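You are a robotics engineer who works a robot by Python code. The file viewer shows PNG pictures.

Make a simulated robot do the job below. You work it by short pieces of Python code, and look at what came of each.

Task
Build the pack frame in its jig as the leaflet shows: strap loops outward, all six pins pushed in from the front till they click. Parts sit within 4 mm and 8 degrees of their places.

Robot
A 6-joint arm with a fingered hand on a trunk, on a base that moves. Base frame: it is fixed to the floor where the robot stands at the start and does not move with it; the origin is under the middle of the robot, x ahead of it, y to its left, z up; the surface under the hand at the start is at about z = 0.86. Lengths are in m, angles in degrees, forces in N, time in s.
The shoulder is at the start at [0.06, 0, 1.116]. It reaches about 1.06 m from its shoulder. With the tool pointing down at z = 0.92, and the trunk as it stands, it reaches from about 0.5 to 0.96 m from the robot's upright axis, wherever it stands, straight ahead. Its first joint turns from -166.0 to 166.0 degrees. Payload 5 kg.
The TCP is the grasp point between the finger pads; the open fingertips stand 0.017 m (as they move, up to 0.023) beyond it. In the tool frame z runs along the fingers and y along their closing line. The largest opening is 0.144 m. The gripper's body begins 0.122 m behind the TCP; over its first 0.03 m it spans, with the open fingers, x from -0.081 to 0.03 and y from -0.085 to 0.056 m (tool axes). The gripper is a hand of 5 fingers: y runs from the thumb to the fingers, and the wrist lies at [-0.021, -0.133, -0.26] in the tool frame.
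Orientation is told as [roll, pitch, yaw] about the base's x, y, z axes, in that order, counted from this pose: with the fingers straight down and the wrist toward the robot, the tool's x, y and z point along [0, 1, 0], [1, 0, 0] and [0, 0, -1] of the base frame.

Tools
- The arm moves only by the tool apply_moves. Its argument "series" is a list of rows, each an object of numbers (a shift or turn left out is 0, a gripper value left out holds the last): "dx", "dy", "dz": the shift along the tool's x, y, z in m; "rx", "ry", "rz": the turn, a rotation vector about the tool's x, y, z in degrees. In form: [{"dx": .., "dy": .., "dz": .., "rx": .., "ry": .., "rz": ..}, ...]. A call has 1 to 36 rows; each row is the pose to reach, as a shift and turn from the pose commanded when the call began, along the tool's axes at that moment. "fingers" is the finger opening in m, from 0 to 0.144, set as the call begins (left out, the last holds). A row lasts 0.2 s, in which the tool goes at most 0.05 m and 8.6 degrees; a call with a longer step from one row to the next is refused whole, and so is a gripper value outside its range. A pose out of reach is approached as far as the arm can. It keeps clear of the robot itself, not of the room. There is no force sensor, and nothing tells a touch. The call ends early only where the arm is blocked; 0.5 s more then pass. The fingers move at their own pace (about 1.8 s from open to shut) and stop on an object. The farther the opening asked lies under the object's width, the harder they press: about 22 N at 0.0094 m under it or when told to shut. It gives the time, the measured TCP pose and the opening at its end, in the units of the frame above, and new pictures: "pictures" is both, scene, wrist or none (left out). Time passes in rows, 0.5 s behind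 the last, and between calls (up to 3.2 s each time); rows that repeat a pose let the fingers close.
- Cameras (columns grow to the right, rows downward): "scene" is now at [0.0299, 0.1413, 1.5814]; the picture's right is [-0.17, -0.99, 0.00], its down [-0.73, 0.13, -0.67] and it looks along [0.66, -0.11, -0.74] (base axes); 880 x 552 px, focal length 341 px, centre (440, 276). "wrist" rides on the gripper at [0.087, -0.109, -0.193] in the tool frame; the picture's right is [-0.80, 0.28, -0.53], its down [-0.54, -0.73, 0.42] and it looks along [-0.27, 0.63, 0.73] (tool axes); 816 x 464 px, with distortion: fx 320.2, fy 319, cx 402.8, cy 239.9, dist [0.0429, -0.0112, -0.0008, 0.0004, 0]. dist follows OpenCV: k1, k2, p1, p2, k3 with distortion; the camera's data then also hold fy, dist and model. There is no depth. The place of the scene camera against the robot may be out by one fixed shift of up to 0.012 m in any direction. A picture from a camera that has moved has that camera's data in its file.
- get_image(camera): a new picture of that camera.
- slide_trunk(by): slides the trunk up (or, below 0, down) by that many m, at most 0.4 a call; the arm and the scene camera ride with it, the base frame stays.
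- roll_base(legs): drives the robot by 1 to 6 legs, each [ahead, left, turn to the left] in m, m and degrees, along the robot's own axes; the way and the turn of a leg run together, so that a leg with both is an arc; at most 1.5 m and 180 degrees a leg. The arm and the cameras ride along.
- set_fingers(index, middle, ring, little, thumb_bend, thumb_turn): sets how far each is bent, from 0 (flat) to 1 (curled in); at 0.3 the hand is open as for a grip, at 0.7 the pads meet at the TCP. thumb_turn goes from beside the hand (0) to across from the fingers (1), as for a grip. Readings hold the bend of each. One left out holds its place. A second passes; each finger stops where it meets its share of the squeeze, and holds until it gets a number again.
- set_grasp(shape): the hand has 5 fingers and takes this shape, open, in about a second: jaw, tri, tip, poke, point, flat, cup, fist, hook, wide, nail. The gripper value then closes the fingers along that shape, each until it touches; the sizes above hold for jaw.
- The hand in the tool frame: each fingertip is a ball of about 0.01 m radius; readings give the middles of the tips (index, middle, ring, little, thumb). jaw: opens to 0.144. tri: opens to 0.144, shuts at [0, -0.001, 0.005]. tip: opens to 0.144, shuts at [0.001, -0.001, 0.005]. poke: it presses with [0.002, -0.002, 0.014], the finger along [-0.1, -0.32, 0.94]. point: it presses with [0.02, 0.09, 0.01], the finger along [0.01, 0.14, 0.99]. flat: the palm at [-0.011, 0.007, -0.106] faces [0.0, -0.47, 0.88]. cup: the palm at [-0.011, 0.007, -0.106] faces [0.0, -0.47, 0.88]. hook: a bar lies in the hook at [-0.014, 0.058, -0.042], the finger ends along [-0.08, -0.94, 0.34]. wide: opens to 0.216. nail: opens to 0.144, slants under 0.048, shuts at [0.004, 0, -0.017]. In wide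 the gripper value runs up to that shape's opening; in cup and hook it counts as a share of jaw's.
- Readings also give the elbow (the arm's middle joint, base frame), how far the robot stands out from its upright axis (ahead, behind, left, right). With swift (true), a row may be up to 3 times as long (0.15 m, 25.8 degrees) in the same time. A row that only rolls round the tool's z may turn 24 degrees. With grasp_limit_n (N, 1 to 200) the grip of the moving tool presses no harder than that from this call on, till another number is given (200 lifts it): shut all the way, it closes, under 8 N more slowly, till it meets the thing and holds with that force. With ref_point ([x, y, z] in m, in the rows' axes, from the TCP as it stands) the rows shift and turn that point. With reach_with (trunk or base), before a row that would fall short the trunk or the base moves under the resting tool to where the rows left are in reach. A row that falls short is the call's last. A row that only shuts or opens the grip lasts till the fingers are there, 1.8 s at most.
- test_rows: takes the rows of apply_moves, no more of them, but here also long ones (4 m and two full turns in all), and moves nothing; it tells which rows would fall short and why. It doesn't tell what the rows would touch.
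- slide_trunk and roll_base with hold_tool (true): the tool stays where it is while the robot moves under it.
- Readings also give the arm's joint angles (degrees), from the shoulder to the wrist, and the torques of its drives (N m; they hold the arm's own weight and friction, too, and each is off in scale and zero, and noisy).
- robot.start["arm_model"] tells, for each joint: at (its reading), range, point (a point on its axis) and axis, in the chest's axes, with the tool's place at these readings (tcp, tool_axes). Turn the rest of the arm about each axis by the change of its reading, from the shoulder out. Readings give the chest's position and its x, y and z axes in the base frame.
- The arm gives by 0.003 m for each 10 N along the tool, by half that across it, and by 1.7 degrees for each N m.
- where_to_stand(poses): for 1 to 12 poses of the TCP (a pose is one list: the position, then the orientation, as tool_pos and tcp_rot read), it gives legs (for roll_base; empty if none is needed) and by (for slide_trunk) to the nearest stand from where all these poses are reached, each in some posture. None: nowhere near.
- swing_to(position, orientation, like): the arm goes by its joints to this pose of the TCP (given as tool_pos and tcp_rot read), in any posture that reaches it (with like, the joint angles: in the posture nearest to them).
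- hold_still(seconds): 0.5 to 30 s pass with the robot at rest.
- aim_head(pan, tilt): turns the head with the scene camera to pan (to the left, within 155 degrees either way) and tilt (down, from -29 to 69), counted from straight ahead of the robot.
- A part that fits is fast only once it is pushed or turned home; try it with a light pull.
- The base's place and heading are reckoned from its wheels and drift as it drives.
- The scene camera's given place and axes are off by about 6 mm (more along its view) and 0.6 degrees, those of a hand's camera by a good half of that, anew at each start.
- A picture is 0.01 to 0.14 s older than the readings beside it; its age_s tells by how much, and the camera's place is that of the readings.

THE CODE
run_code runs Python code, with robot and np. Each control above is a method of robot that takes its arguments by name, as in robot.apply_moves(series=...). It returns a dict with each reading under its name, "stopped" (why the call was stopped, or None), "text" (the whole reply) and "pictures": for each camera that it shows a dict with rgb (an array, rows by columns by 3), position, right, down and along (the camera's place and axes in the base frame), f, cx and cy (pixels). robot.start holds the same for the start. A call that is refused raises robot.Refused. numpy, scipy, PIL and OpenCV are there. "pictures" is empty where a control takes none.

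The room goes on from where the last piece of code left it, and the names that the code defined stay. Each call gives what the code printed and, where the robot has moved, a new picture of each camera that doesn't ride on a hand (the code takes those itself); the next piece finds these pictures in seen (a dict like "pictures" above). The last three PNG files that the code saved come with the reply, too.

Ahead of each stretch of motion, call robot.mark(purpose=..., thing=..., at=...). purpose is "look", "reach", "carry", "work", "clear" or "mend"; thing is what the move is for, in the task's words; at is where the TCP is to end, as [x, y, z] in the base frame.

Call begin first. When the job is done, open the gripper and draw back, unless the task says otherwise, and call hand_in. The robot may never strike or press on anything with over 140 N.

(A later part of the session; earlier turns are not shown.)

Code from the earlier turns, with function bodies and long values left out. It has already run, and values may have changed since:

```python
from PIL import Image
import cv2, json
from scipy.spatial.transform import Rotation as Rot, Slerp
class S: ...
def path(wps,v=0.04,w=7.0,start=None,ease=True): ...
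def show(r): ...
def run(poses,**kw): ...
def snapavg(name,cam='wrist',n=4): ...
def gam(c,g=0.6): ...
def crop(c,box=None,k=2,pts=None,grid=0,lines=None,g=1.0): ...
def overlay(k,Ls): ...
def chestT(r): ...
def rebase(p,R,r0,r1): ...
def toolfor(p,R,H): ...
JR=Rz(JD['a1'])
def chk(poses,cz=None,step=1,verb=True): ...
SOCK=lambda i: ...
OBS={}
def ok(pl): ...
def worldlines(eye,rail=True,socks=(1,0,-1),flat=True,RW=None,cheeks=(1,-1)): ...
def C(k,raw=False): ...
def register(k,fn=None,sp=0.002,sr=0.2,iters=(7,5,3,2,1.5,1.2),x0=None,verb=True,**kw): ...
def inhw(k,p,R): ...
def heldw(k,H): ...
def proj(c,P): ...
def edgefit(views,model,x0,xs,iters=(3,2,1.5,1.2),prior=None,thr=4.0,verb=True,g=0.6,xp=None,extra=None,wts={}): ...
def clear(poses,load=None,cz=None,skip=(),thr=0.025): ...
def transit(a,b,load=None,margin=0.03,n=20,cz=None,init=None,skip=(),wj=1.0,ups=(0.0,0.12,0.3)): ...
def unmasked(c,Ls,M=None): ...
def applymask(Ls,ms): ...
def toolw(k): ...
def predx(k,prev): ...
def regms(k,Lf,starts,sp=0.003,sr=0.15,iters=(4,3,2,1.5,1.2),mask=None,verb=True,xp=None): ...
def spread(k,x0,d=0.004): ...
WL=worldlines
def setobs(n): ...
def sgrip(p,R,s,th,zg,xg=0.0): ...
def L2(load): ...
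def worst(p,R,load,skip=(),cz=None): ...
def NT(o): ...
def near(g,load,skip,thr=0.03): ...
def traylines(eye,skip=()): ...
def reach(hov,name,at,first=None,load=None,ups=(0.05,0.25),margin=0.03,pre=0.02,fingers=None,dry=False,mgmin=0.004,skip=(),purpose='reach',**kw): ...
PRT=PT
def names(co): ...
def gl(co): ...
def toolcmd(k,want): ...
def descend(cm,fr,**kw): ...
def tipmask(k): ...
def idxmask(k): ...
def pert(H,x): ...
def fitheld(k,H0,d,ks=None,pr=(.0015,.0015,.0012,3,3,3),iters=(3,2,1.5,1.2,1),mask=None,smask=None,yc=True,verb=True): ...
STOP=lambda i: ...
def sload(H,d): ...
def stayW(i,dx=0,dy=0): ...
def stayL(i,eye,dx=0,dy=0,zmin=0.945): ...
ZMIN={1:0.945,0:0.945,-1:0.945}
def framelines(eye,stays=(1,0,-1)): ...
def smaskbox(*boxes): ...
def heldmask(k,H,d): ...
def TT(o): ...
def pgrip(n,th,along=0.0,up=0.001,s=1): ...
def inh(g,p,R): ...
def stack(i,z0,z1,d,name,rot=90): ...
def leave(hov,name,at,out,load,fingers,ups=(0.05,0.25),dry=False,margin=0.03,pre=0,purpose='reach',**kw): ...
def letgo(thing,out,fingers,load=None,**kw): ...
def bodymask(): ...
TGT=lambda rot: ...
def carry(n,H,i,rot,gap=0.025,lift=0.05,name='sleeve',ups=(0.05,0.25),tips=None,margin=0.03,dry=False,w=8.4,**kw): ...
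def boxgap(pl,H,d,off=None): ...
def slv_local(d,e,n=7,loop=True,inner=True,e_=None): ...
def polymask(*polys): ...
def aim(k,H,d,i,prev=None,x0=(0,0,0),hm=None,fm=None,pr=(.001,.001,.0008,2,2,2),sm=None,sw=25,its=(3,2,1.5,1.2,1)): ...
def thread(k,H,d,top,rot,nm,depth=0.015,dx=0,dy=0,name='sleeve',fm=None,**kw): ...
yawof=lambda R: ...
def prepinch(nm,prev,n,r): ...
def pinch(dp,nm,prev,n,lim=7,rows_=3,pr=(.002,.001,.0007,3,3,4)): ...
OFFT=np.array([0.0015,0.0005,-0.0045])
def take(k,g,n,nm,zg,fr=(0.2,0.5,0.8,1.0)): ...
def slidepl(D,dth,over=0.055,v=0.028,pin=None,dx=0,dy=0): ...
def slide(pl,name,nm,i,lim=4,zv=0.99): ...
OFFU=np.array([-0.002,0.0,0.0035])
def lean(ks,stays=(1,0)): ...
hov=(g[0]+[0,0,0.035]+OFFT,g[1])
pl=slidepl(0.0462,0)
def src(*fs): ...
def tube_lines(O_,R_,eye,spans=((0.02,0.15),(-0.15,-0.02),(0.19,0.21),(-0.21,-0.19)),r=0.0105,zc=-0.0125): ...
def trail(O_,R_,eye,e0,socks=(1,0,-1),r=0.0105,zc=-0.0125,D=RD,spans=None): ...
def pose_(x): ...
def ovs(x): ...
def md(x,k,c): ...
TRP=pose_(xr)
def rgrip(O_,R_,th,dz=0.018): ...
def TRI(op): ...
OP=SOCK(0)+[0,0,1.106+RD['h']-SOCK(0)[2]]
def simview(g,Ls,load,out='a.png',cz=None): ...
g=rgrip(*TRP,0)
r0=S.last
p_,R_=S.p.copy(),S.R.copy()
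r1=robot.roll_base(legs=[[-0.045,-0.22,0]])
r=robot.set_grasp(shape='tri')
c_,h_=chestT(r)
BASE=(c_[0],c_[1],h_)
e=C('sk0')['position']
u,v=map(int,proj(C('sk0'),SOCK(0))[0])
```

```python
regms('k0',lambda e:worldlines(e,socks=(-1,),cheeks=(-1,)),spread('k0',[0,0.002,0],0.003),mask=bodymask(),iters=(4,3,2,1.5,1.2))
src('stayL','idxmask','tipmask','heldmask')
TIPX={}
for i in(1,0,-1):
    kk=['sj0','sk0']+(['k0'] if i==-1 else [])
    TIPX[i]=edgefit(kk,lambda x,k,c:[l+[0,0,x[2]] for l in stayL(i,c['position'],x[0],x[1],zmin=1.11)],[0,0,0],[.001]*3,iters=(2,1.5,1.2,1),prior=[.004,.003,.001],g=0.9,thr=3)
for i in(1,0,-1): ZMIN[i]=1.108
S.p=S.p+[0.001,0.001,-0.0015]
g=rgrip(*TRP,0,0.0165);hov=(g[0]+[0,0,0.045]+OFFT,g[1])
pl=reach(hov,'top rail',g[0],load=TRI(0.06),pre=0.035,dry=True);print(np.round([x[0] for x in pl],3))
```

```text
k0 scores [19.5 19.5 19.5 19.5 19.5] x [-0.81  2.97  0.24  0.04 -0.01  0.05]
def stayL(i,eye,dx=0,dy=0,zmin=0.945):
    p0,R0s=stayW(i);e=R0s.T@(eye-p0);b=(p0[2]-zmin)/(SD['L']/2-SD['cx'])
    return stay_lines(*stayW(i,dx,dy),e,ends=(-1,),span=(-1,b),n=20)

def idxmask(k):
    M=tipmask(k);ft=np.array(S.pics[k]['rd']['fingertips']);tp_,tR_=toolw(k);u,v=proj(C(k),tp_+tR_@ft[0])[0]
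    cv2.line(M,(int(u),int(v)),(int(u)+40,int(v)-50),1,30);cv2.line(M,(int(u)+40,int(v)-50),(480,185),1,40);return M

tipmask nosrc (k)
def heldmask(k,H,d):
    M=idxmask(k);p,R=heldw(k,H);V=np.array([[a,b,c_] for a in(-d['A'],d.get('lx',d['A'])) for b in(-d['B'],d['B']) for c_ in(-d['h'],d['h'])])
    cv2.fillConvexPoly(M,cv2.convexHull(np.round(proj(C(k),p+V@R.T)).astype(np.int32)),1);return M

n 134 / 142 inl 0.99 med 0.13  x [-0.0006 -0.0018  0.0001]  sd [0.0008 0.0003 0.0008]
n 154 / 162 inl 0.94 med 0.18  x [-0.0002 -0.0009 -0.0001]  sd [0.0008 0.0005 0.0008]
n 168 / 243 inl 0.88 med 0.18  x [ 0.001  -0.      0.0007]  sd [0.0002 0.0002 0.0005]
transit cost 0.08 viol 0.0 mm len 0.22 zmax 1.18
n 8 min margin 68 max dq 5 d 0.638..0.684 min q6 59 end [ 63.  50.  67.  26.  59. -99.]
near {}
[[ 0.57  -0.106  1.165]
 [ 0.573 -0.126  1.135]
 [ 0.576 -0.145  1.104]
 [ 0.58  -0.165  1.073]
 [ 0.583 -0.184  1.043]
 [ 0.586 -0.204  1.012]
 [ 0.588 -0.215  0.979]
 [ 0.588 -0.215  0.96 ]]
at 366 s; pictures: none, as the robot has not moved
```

```python
assert ok(pl);robot.mark(purpose='reach',thing='top rail',at=g[0].tolist());r=run(pl,fingers=0.055);print(r['fingertips'])
k='k1';snapavg(k);snapavg('s'+k,'scene')
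TR_=dict(r=0.0096,zc=-0.0117)
def trimask(k):
    M=idxmask(k);ft=np.array(S.pics[k]['rd']['fingertips']);tp_,tR_=toolw(k);u,v=proj(C(k),tp_+tR_@ft[1])[0]
    cv2.line(M,(int(u),int(v)),(int(u)+40,int(v)-45),1,28);return M
LfR=lambda e:trail(*TRP,e,TRP[1].T@(e-TRP[0]),**TR_)
x,Ls=regms(k,lambda e:LfR(e)+worldlines(e,socks=(-1,),cheeks=(-1,)),spread(k,[-0.002,0.002,0],0.003),mask=trimask(k),iters=(5,3,2,1.5,1.2))
crop(gam(S.pics[k],0.7),(0,64,816,464),2.2,**overlay(k,Ls)).save('a.png')
print(inhw(k,*TRP))
```

```text
t 370.7 stop None pos [ 0.5886 -0.2168  0.9642] rpy [0.1, 0.3, -4.1] err mm [ 0.7 -2.1  3.7] deg [ 0.12  0.29 -0.09] open 0.0544 q [63.2, 50.1, 0.0, 66.0, 25.3, 59.8, -98.3] tq [-0.1, -37.66, -0.7, -16.57, 1.45, 0.75, -0.2]
[[0.012, 0.0368, 0.0065], [-0.0123, 0.0363, 0.006], [-0.0345, -0.0099, -0.0787], [-0.0521, -0.0121, -0.0876], [0.0001, -0.0387, 0.0039]]
k1 scores [20.2 20.1 20.1 20.1 16.9] x [-2.09  3.78 -0.97  0.04 -0.    0.02]
(array([-0.0049, -0.0007,  0.0322]), array([[ 0.0011,  1.    ,  0.0021],
       [ 1.    , -0.001 , -0.0043],
       [-0.0041,  0.0022, -1.    ]]))
at 371 s; pictures: scene, a.png
```

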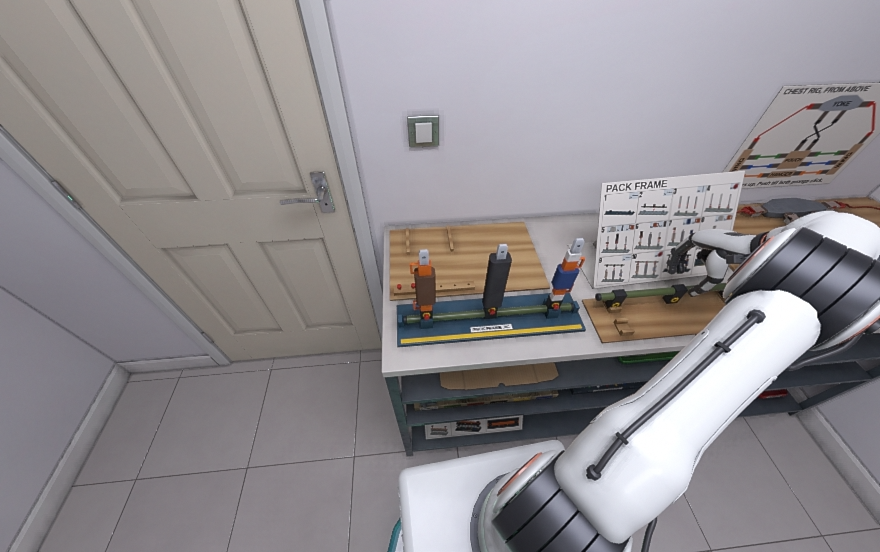

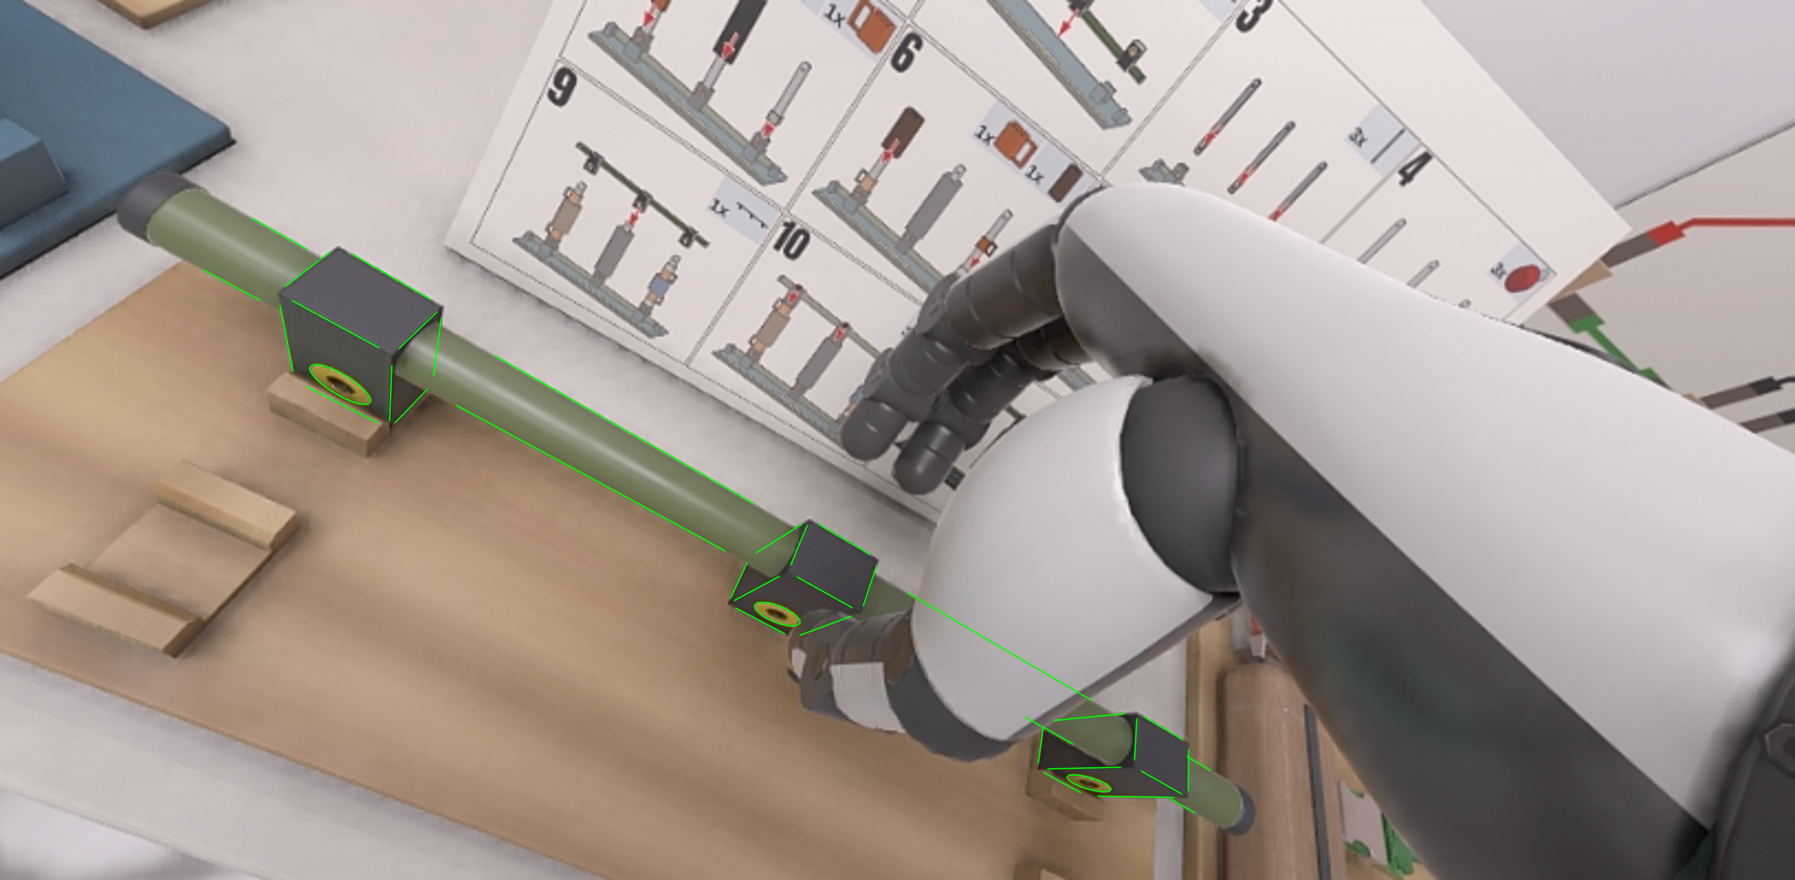

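```python
g=rgrip(*TRP,0,0.0135);cm=toolcmd(k,g);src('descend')
r=descend(cm,(0.15,0.45,0.8,1.0),fingers=0.042)
k2='k2';snapavg(k2,n=3);x0=predx(k2,k)[:3]
x,Ls=regms(k2,LfR,spread(k2,x0,0.002),xp=x0,sp=0.002,mask=trimask(k2))
Hh=inhw(k2,*TRP);print(np.round(Hh[0]*1e3,1),np.round(Hh[1],3),r['fingertips'])
crop(gam(S.pics[k2],0.7),(0,64,816,464),2.2,**overlay(k2,Ls)).save('a.png')
```

```text
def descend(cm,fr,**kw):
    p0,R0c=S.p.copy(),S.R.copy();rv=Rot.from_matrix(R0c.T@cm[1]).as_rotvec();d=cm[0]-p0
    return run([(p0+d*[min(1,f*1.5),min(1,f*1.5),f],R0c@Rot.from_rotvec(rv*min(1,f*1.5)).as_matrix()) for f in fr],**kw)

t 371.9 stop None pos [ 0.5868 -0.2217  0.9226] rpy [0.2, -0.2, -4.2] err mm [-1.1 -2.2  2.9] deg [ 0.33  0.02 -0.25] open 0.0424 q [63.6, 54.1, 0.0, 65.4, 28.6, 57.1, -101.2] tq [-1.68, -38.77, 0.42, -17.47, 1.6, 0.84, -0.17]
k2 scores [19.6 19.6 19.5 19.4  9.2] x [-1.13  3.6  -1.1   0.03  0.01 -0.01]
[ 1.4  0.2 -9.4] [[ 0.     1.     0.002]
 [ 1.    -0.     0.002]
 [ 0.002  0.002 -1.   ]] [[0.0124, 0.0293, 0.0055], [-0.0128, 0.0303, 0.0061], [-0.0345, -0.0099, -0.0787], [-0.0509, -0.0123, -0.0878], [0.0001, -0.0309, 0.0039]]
at 372 s; pictures: scene, a.png
```

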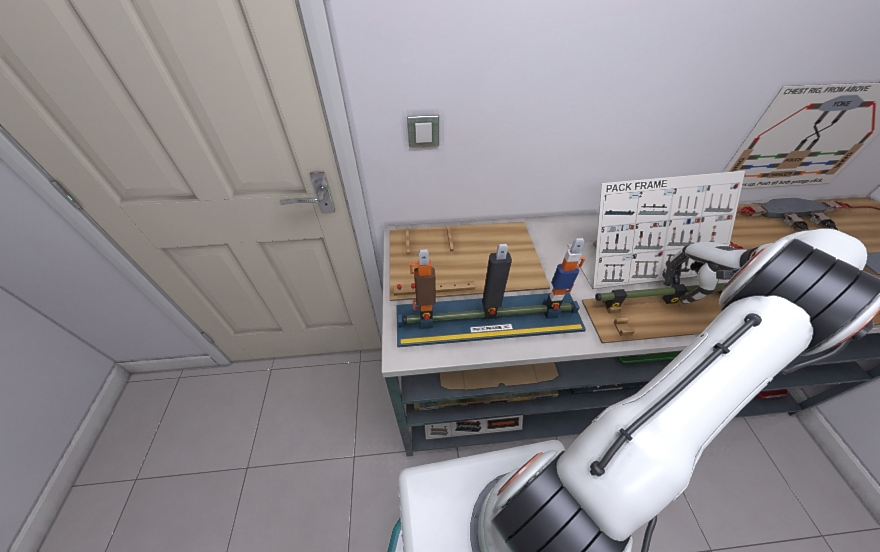

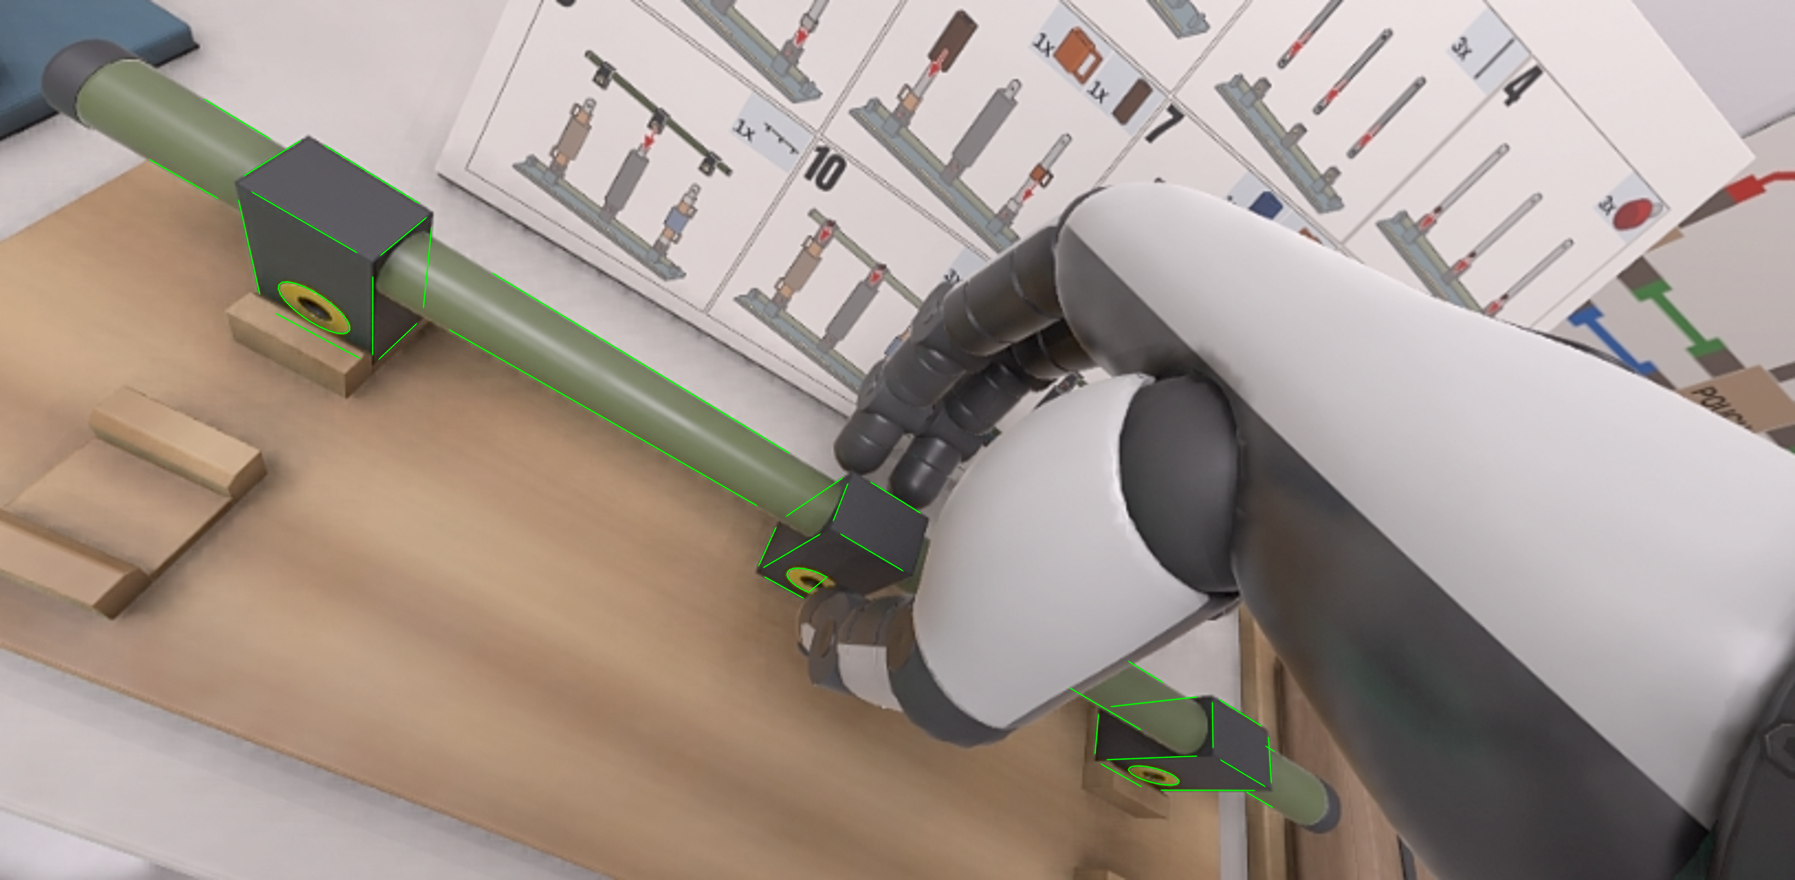

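```python
d_=toolw(k2)[1]@np.array([0.0011,0.001,0])
r=run([(S.p+d_,S.R)],fingers=0.0);print(r['fingertips'])
def fitrail(k,H,pr=(.002,.002,.002,1.5,4,2),its=(4,3,2,1.5,1.2),verb=True,M=None):
    """pose of the held rail in the tool frame, from the wrist picture alone"""
    tp_,tR_=toolw(k);c=C(k);p0,R0_w=heldw(k,H);e0=R0_w.T@(c['position']-p0)
    mk=lambda x:(p0+R0_w@x[:3],R0_w@Rot.from_rotvec(x[3:6],degrees=True).as_matrix())
    ms=unmasked(c,trail(p0,R0_w,c['position'],e0,**TR_),trimask(k) if M is None else M)
    md=lambda x,k_,c_:applymask(trail(*mk(x),c['position'],e0,**TR_),ms)
    x=edgefit([k],md,np.zeros(6),[.001]*3+[.3]*3,iters=its,prior=[pr[0],pr[1],pr[2],pr[3],pr[4],pr[5]],verb=verb)
    return inhw(k,*mk(x)),md(x,k,c)
snapavg('k3',n=3);HR0=(Hh[0]-[0.0011,0.001,0],Hh[1]);HR1,Ls=fitrail('k3',HR0);print(np.round(HR1[0]*1e3,1),np.round(HR1[1],3))
crop(gam(S.pics['k3'],0.7),(0,64,816,464),2.2,**overlay('k3',Ls)).save('a.png')
```

```text
t 372.5 stop None pos [ 0.5881 -0.2198  0.9246] rpy [0.1, -0.2, -4.2] err mm [-0.9 -1.3  4.9] deg [ 0.23  0.02 -0.25] open 0.0323 q [63.5, 53.7, 0.0, 65.9, 28.8, 56.8, -101.1] tq [-1.56, -38.42, -0.12, -17.16, 1.56, 0.99, -0.23]
[[0.0123, 0.0249, 0.0049], [-0.0139, 0.0236, 0.0065], [-0.0345, -0.0099, -0.0787], [-0.0505, -0.0112, -0.0875], [0.0001, -0.0269, 0.0046]]
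n 239 / 290 inl 0.91 med 0.17  x [ 0.0002 -0.0005 -0.0014 -0.0506  0.1302 -0.0267]  sd [0.0002 0.0002 0.0002 0.1054 0.2413 0.0563]
[-0.2 -0.7 -8. ] [[-0.     1.     0.003]
 [ 1.     0.     0.005]
 [ 0.005  0.003 -1.   ]]
at 373 s; pictures: scene, a.png
```

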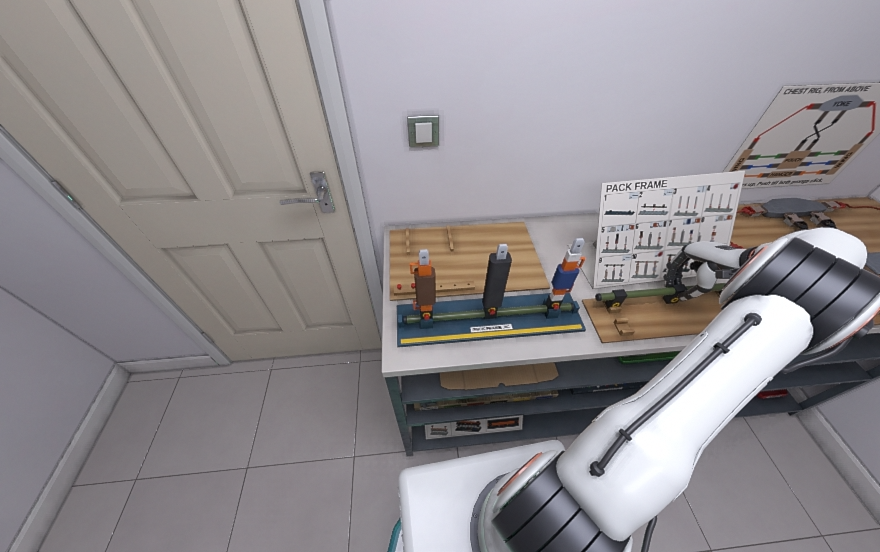

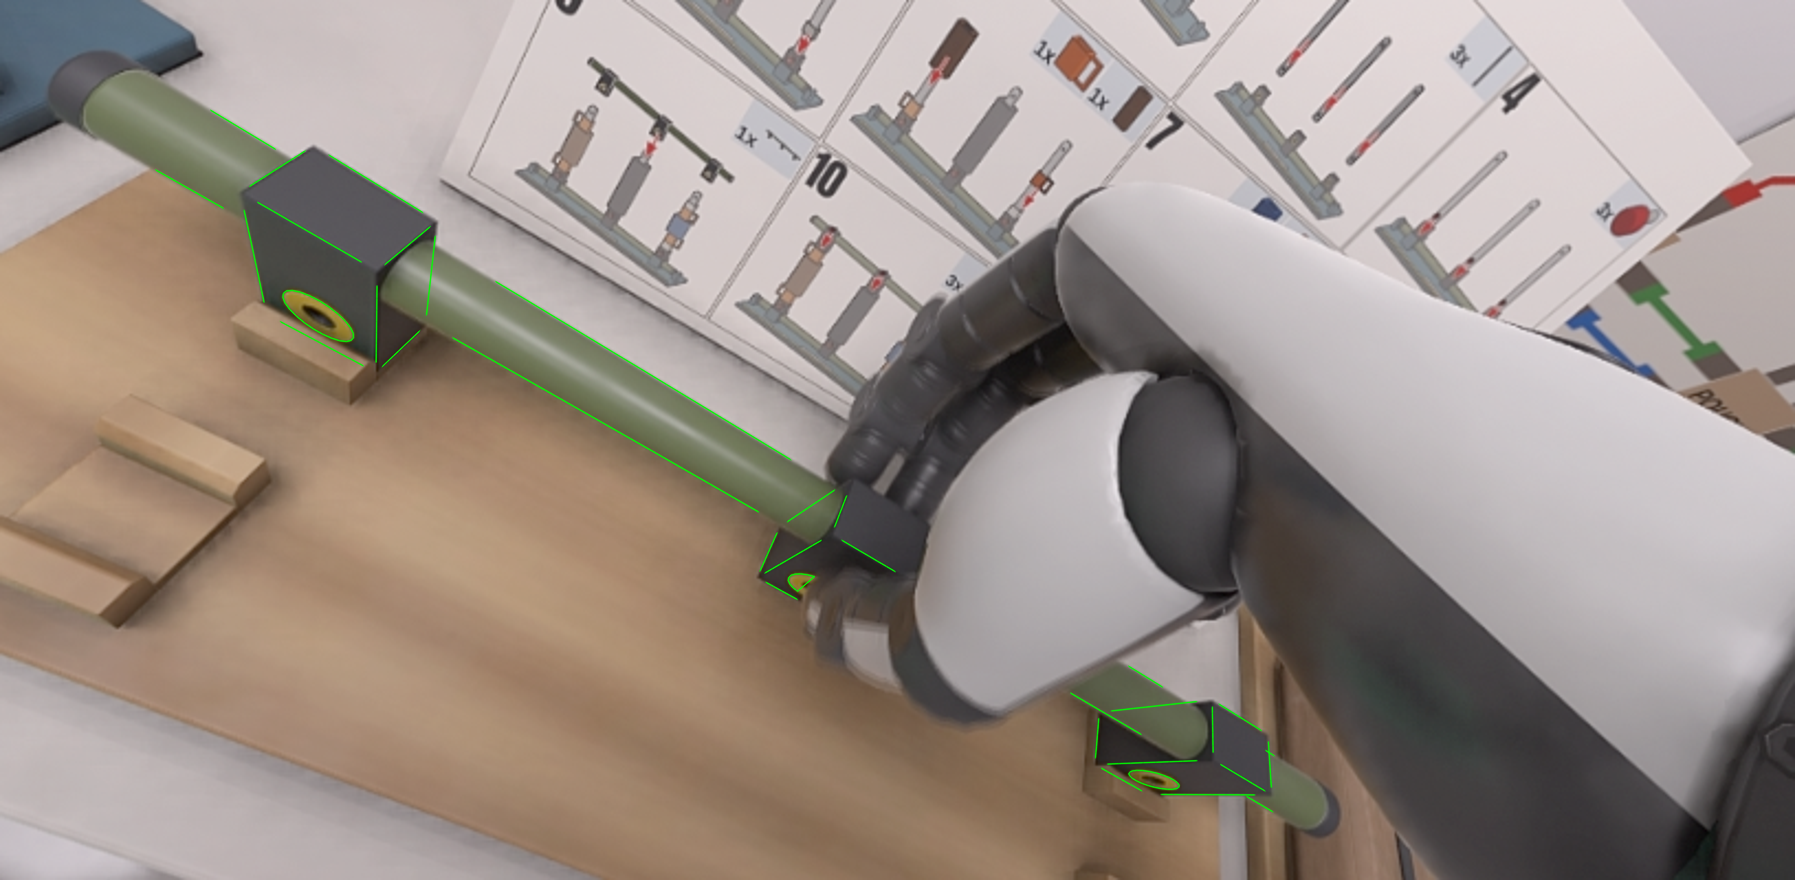

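```python
snapavg('k3',n=3);rd=S.pics['k3']['rd'];print(rd['fingertips'],rd['opening']);HR1,Ls=fitrail('k3',HR1);print(np.round(HR1[0]*1e3,1),np.round(HR1[1],3))
crop(gam(S.pics['k3'],0.7),(0,64,816,464),2.2,**overlay('k3',Ls)).save('a.png')
def rload(H): 
    return [(tuple(H[0]+H[1]@[0,y,-0.0115]),0.011) for y in np.linspace(-0.218,0.218,15)]+[(tuple(H[0]+H[1]@[0,i*0.169+b,z]),0.011) for i in(1,0,-1) for b in(-0.006,0.006) for z in(-0.03,-0.047)]
OBS.pop('toprail');S.obsver+=1
B3=(0.11,0.66);dB=np.array([B3[0]-BASE[0],B3[1]-BASE[1],0])
Oh=OP+[0,0,0.0337+0.03];gh=toolfor(Oh,JR,HR1);gh=(gh[0]-OFFU,gh[1]);print(gh[0],gh[0]-dB,S.p)
```

```text
[[0.0123, 0.0249, 0.0049], [-0.0139, 0.0236, 0.0065], [-0.0345, -0.0099, -0.0787], [-0.0505, -0.0112, -0.0875], [0.0001, -0.0269, 0.0046]] 0.0323
n 242 / 289 inl 0.86 med 0.16  x [-0.0006 -0.     -0.0001  0.0214 -0.4065  0.0009]  sd [0.0001 0.0002 0.0002 0.1017 0.2356 0.0541]
[-0.3 -1.3 -8. ] [[-0.     1.     0.003]
 [ 1.    -0.    -0.003]
 [-0.002  0.003 -1.   ]]
[0.6259 0.2975 1.2156] [0.603  0.0193 1.2156] [ 0.589  -0.2185  0.9197]
at 373 s; pictures: a.png
```

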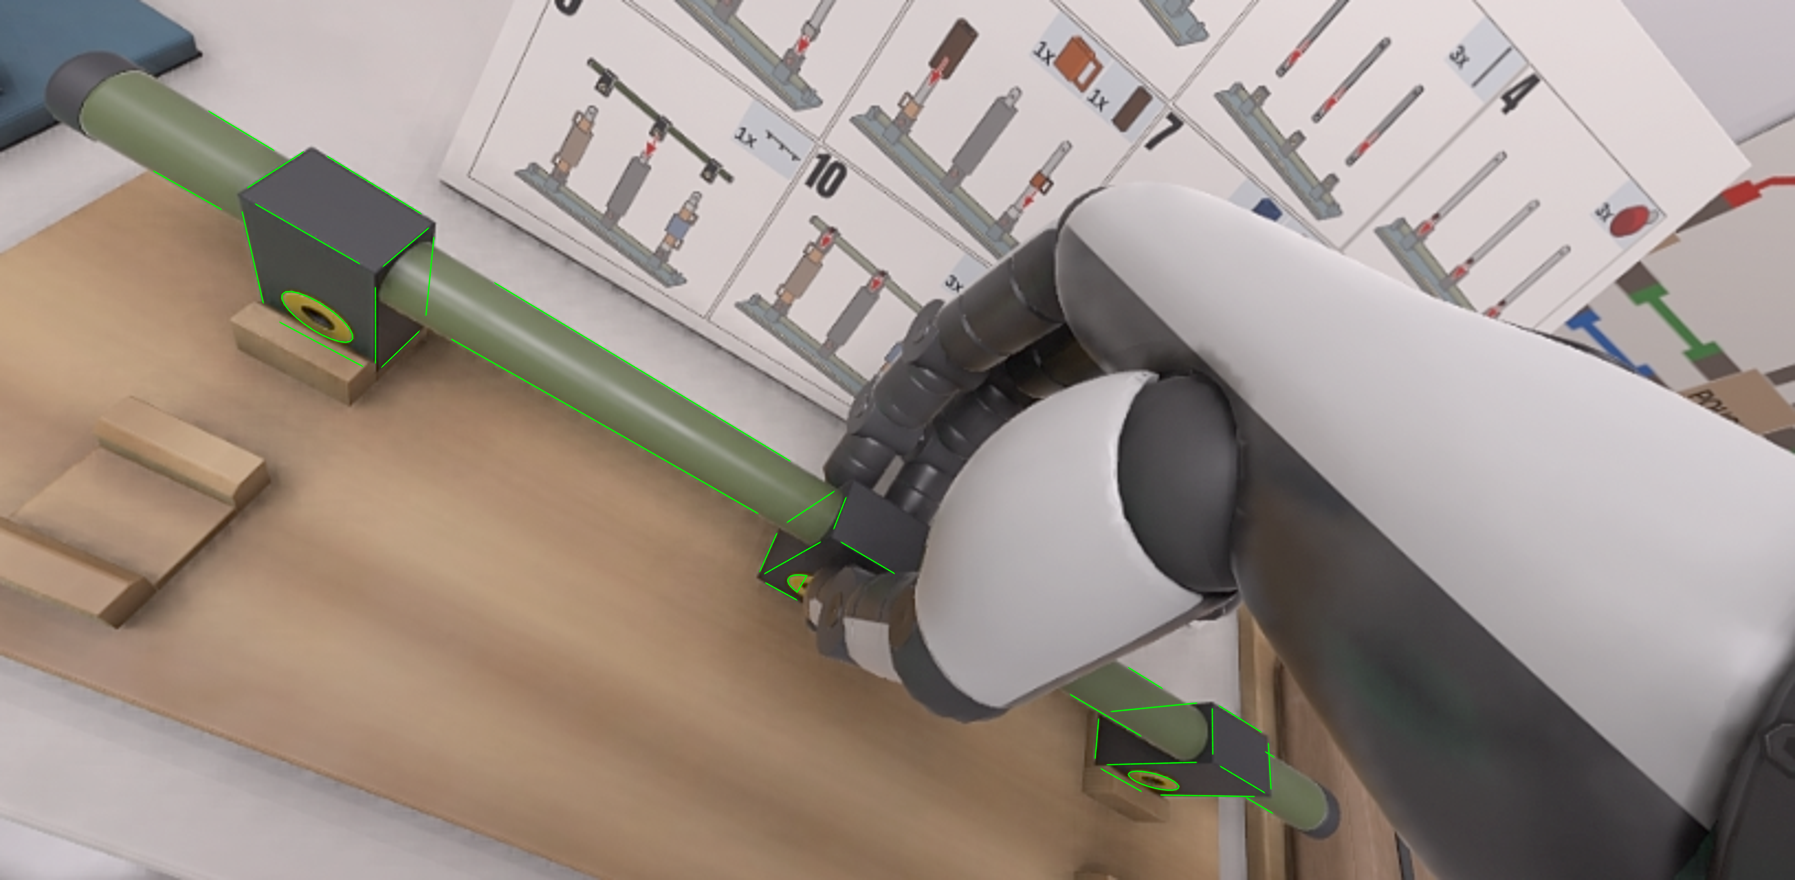

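```python
ld=rload(HR1)+TRI(0.017)
gp=(gh[0]-dB+[0,0,0.02],gh[1]);a=(S.p+[0,0,0.05],S.R)
tr=transit(a,gp,load=ld,margin=0.04,ups=(0.05,0.15))
pl=[(S.p+[0,0,z],S.R) for z in(0.004,0.014)];pl+=path([a]+tr,v=0.035,start=pl[-1]);chk(pl);mg=clear(pl[2:],ld,thr=0.05,skip=('table',))
print(np.round([x[0] for x in pl],3));assert ok(pl) and mg>0.025
robot.mark(purpose='carry',thing='top rail',at=gh[0].tolist())
r=run(pl,fingers=0.0);print(r['fingertips'])
snapavg('k4',n=3);HR2,Ls=fitrail('k4',HR1);print(np.round(HR2[0]*1e3,1),np.round(HR2[1],3))
crop(gam(S.pics['k4'],0.7),(0,64,816,464),2.2,**overlay('k4',Ls)).save('a.png')
```

```text
transit cost 0.12 viol 0.1 mm len 0.38 zmax 1.24
n 15 min margin 64 max dq 8 d 0.589..0.685 min q6 57 end [ 49.   7.  92.  12.  67. -74.]
near {'leaflet': '48 #14 @0.00', 'stay-1': '39 #54 @0.74', 'R4': '41 #50 @0.40', 'R5': '48 #50 @0.46'}
[[ 0.589 -0.218  0.924]
 [ 0.589 -0.218  0.934]
 [ 0.589 -0.218  0.951]
 [ 0.586 -0.211  0.983]
 [ 0.579 -0.193  1.012]
 [ 0.572 -0.176  1.041]
 [ 0.566 -0.157  1.069]
 [ 0.56  -0.138  1.098]
 [ 0.556 -0.118  1.125]
 [ 0.555 -0.096  1.152]
 [ 0.557 -0.073  1.178]
 [ 0.564 -0.048  1.2  ]
 [ 0.576 -0.021  1.219]
 [ 0.593  0.006  1.231]
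 [ 0.603  0.019  1.236]]
t 376.5 stop None pos [0.6054 0.0177 1.2393] rpy [0.1, 0.4, -4.7] err mm [ 2.4 -1.6  3.7] deg [-0.03  0.27 -0.15] open 0.0167 q [49.2, 7.2, 0.0, 91.1, 11.3, 67.6, -73.9] tq [-0.47, -25.5, -0.35, -19.07, 1.5, -0.03, -0.18]
[[0.0117, 0.0169, 0.0049], [-0.0123, 0.017, 0.0062], [-0.0363, -0.0077, -0.0912], [-0.0512, -0.0081, -0.1001], [0.0007, -0.0209, 0.0042]]
n 254 / 280 inl 0.9 med 0.14  x [-0.0001 -0.0001 -0.0005  1.0532  0.8377 -0.9327]  sd [0.0001 0.0002 0.0002 0.097  0.1902 0.0495]
[-0.4 -1.4 -7.5] [[-0.016  1.    -0.016]
 [ 1.     0.016  0.012]
 [ 0.013 -0.016 -1.   ]]
at 377 s; pictures: scene, a.png
```

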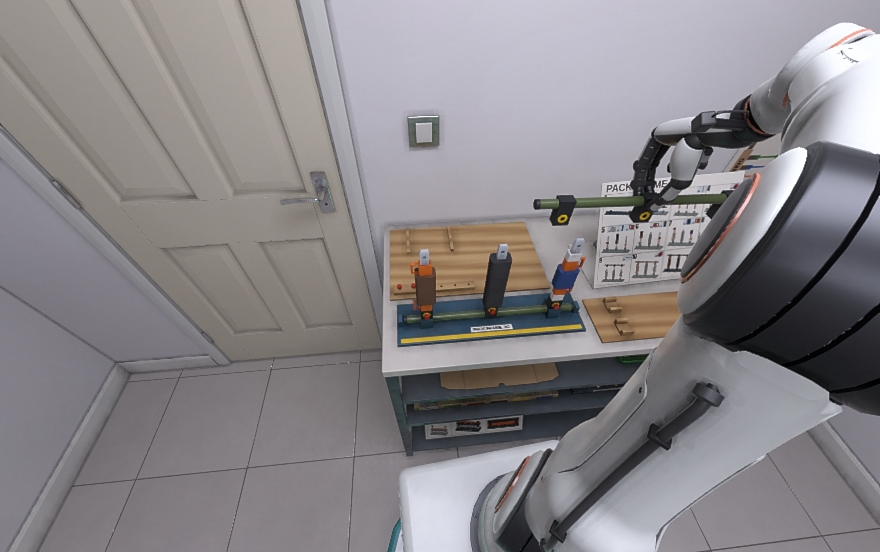

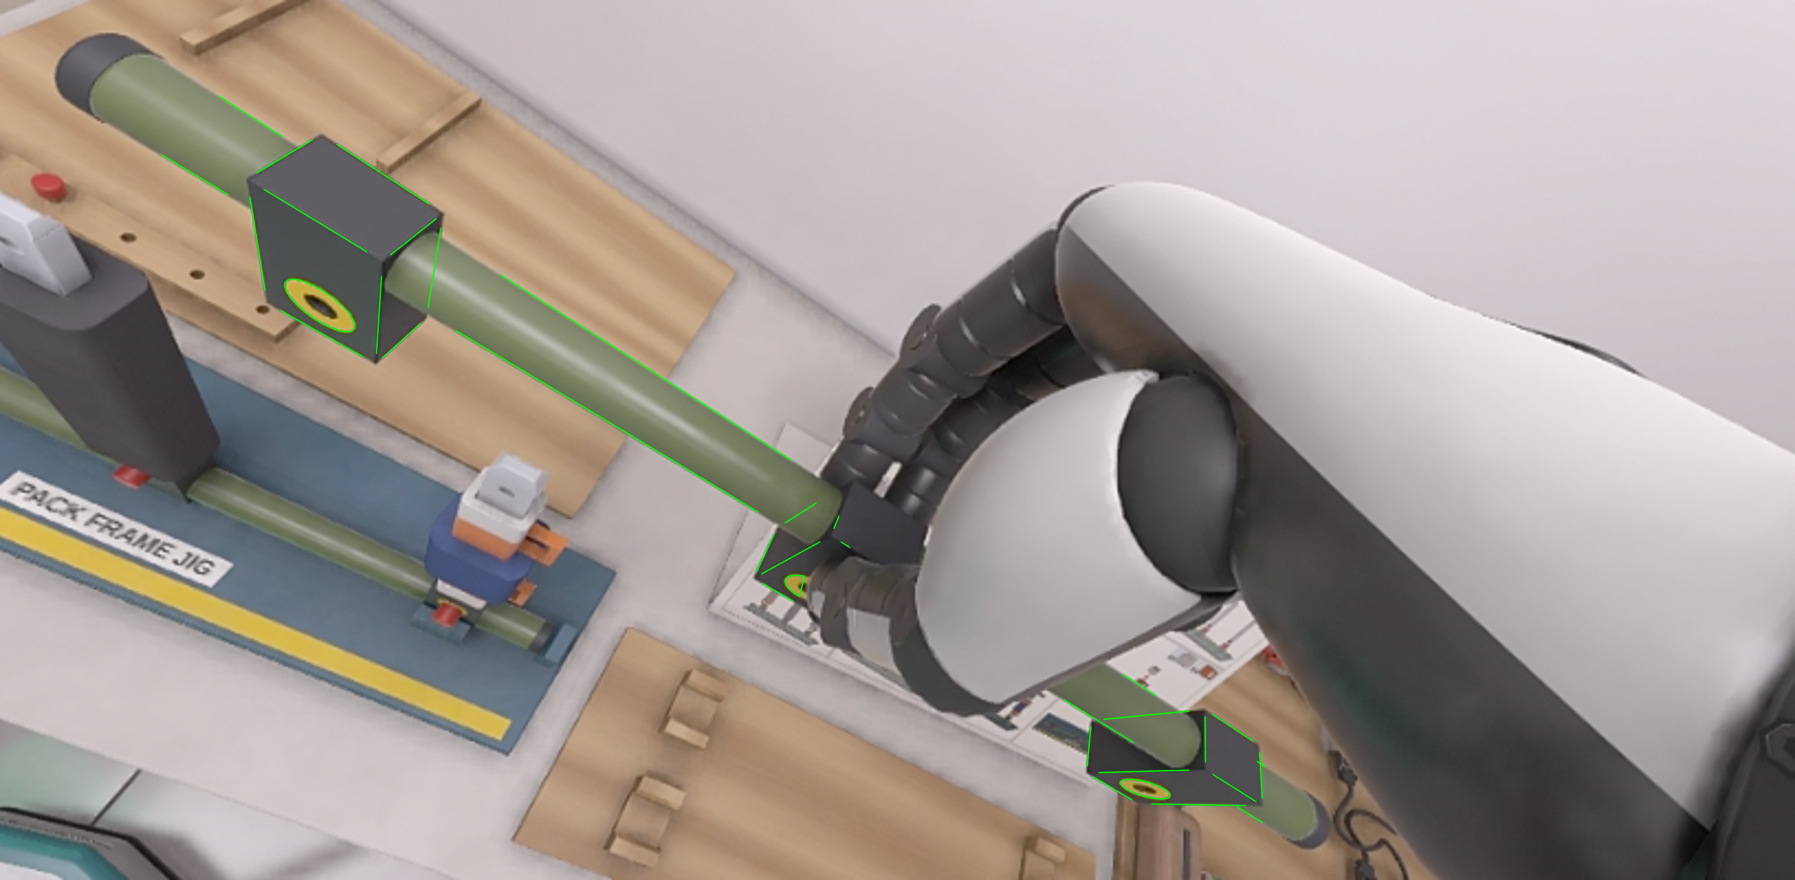

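```python
r0=S.last;p_,R_=S.p.copy(),S.R.copy()
r1=robot.roll_base(legs=[[float(dB[0])-0.001,float(dB[1]),0]]);print(r1['stopped'],r1['robot x, y, heading'],r1['chest position'],r1['tool_pos'],r1['tcp_rot'],r1['joint angles'],r1['fingertips'])
rebase(p_,R_,r0,r1);S.last=r1;show(r1)
c_,h_=chestT(r1);BASE=(c_[0],c_[1],h_);print(BASE)
snapavg('sk5','scene',n=5);snapavg('k5',n=4)
x=register('sk5',fn=WL,sp=0.006,sr=0.3,iters=(6,4,3,2,1.5,1.2,1))
HR3,Ls=fitrail('k5',HR2);print(np.round(HR3[0]*1e3,1),np.round(HR3[1],3))
crop(gam(S.pics['k5'],0.7),(0,64,816,464),2.2,**overlay('k5',Ls+WL(C('k5')['position']))).save('a.png')
e=C('sk5')['position'];u,v=map(int,proj(C('sk5'),SOCK(0))[0])
crop(gam(S.pics['sk5'],0.8),(u-130,v-130,u+170,v+45),6,**overlay('sk5',WL(e))).save('b.png')
```

```text
None [0.1138, 0.6653, -0.5] [0.1136, 0.663, 1.1752] [0.6248, 0.2929, 1.2392] [0.0, -0.1, -5.3] [49.2, 6.9, 0.0, 91.6, 11.8, 67.1, -74.1] [[0.0117, 0.0169, 0.0049], [-0.0123, 0.017, 0.0062], [-0.036, -0.006, -0.0923], [-0.0512, -0.0081, -0.1001], [0.0007, -0.0209, 0.0042]]
t 378.6 stop None pos [0.6248 0.2929 1.2392] rpy [0.0, -0.1, -5.3] err mm [ 0.5 -2.3  3.8] deg [-0.17 -0.22 -0.12] open 0.0167 q [49.2, 6.9, 0.0, 91.6, 11.8, 67.1, -74.1] tq [-0.9, -24.27, 0.69, -19.81, 1.66, 0.04, -0.22]
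(np.float64(0.1136), np.float64(0.663), np.float64(-0.7391484677193912))
n 324 / 414 inl 0.84 med 0.25  x [ 0.0004  0.0011 -0.0019 -0.1076  0.0801  0.012 ]  sd [0.0036 0.0025 0.0034 0.1722 0.2269 0.1358]
n 260 / 284 inl 0.95 med 0.17  x [-0.0001 -0.      0.      0.1159 -0.0646  0.075 ]  sd [0.0001 0.0002 0.0002 0.0929 0.1888 0.0485]
[-0.4 -1.5 -7.6] [[-0.015  1.    -0.018]
 [ 1.     0.015  0.011]
 [ 0.012 -0.018 -1.   ]]
at 379 s; pictures: scene, a.png, b.png
```

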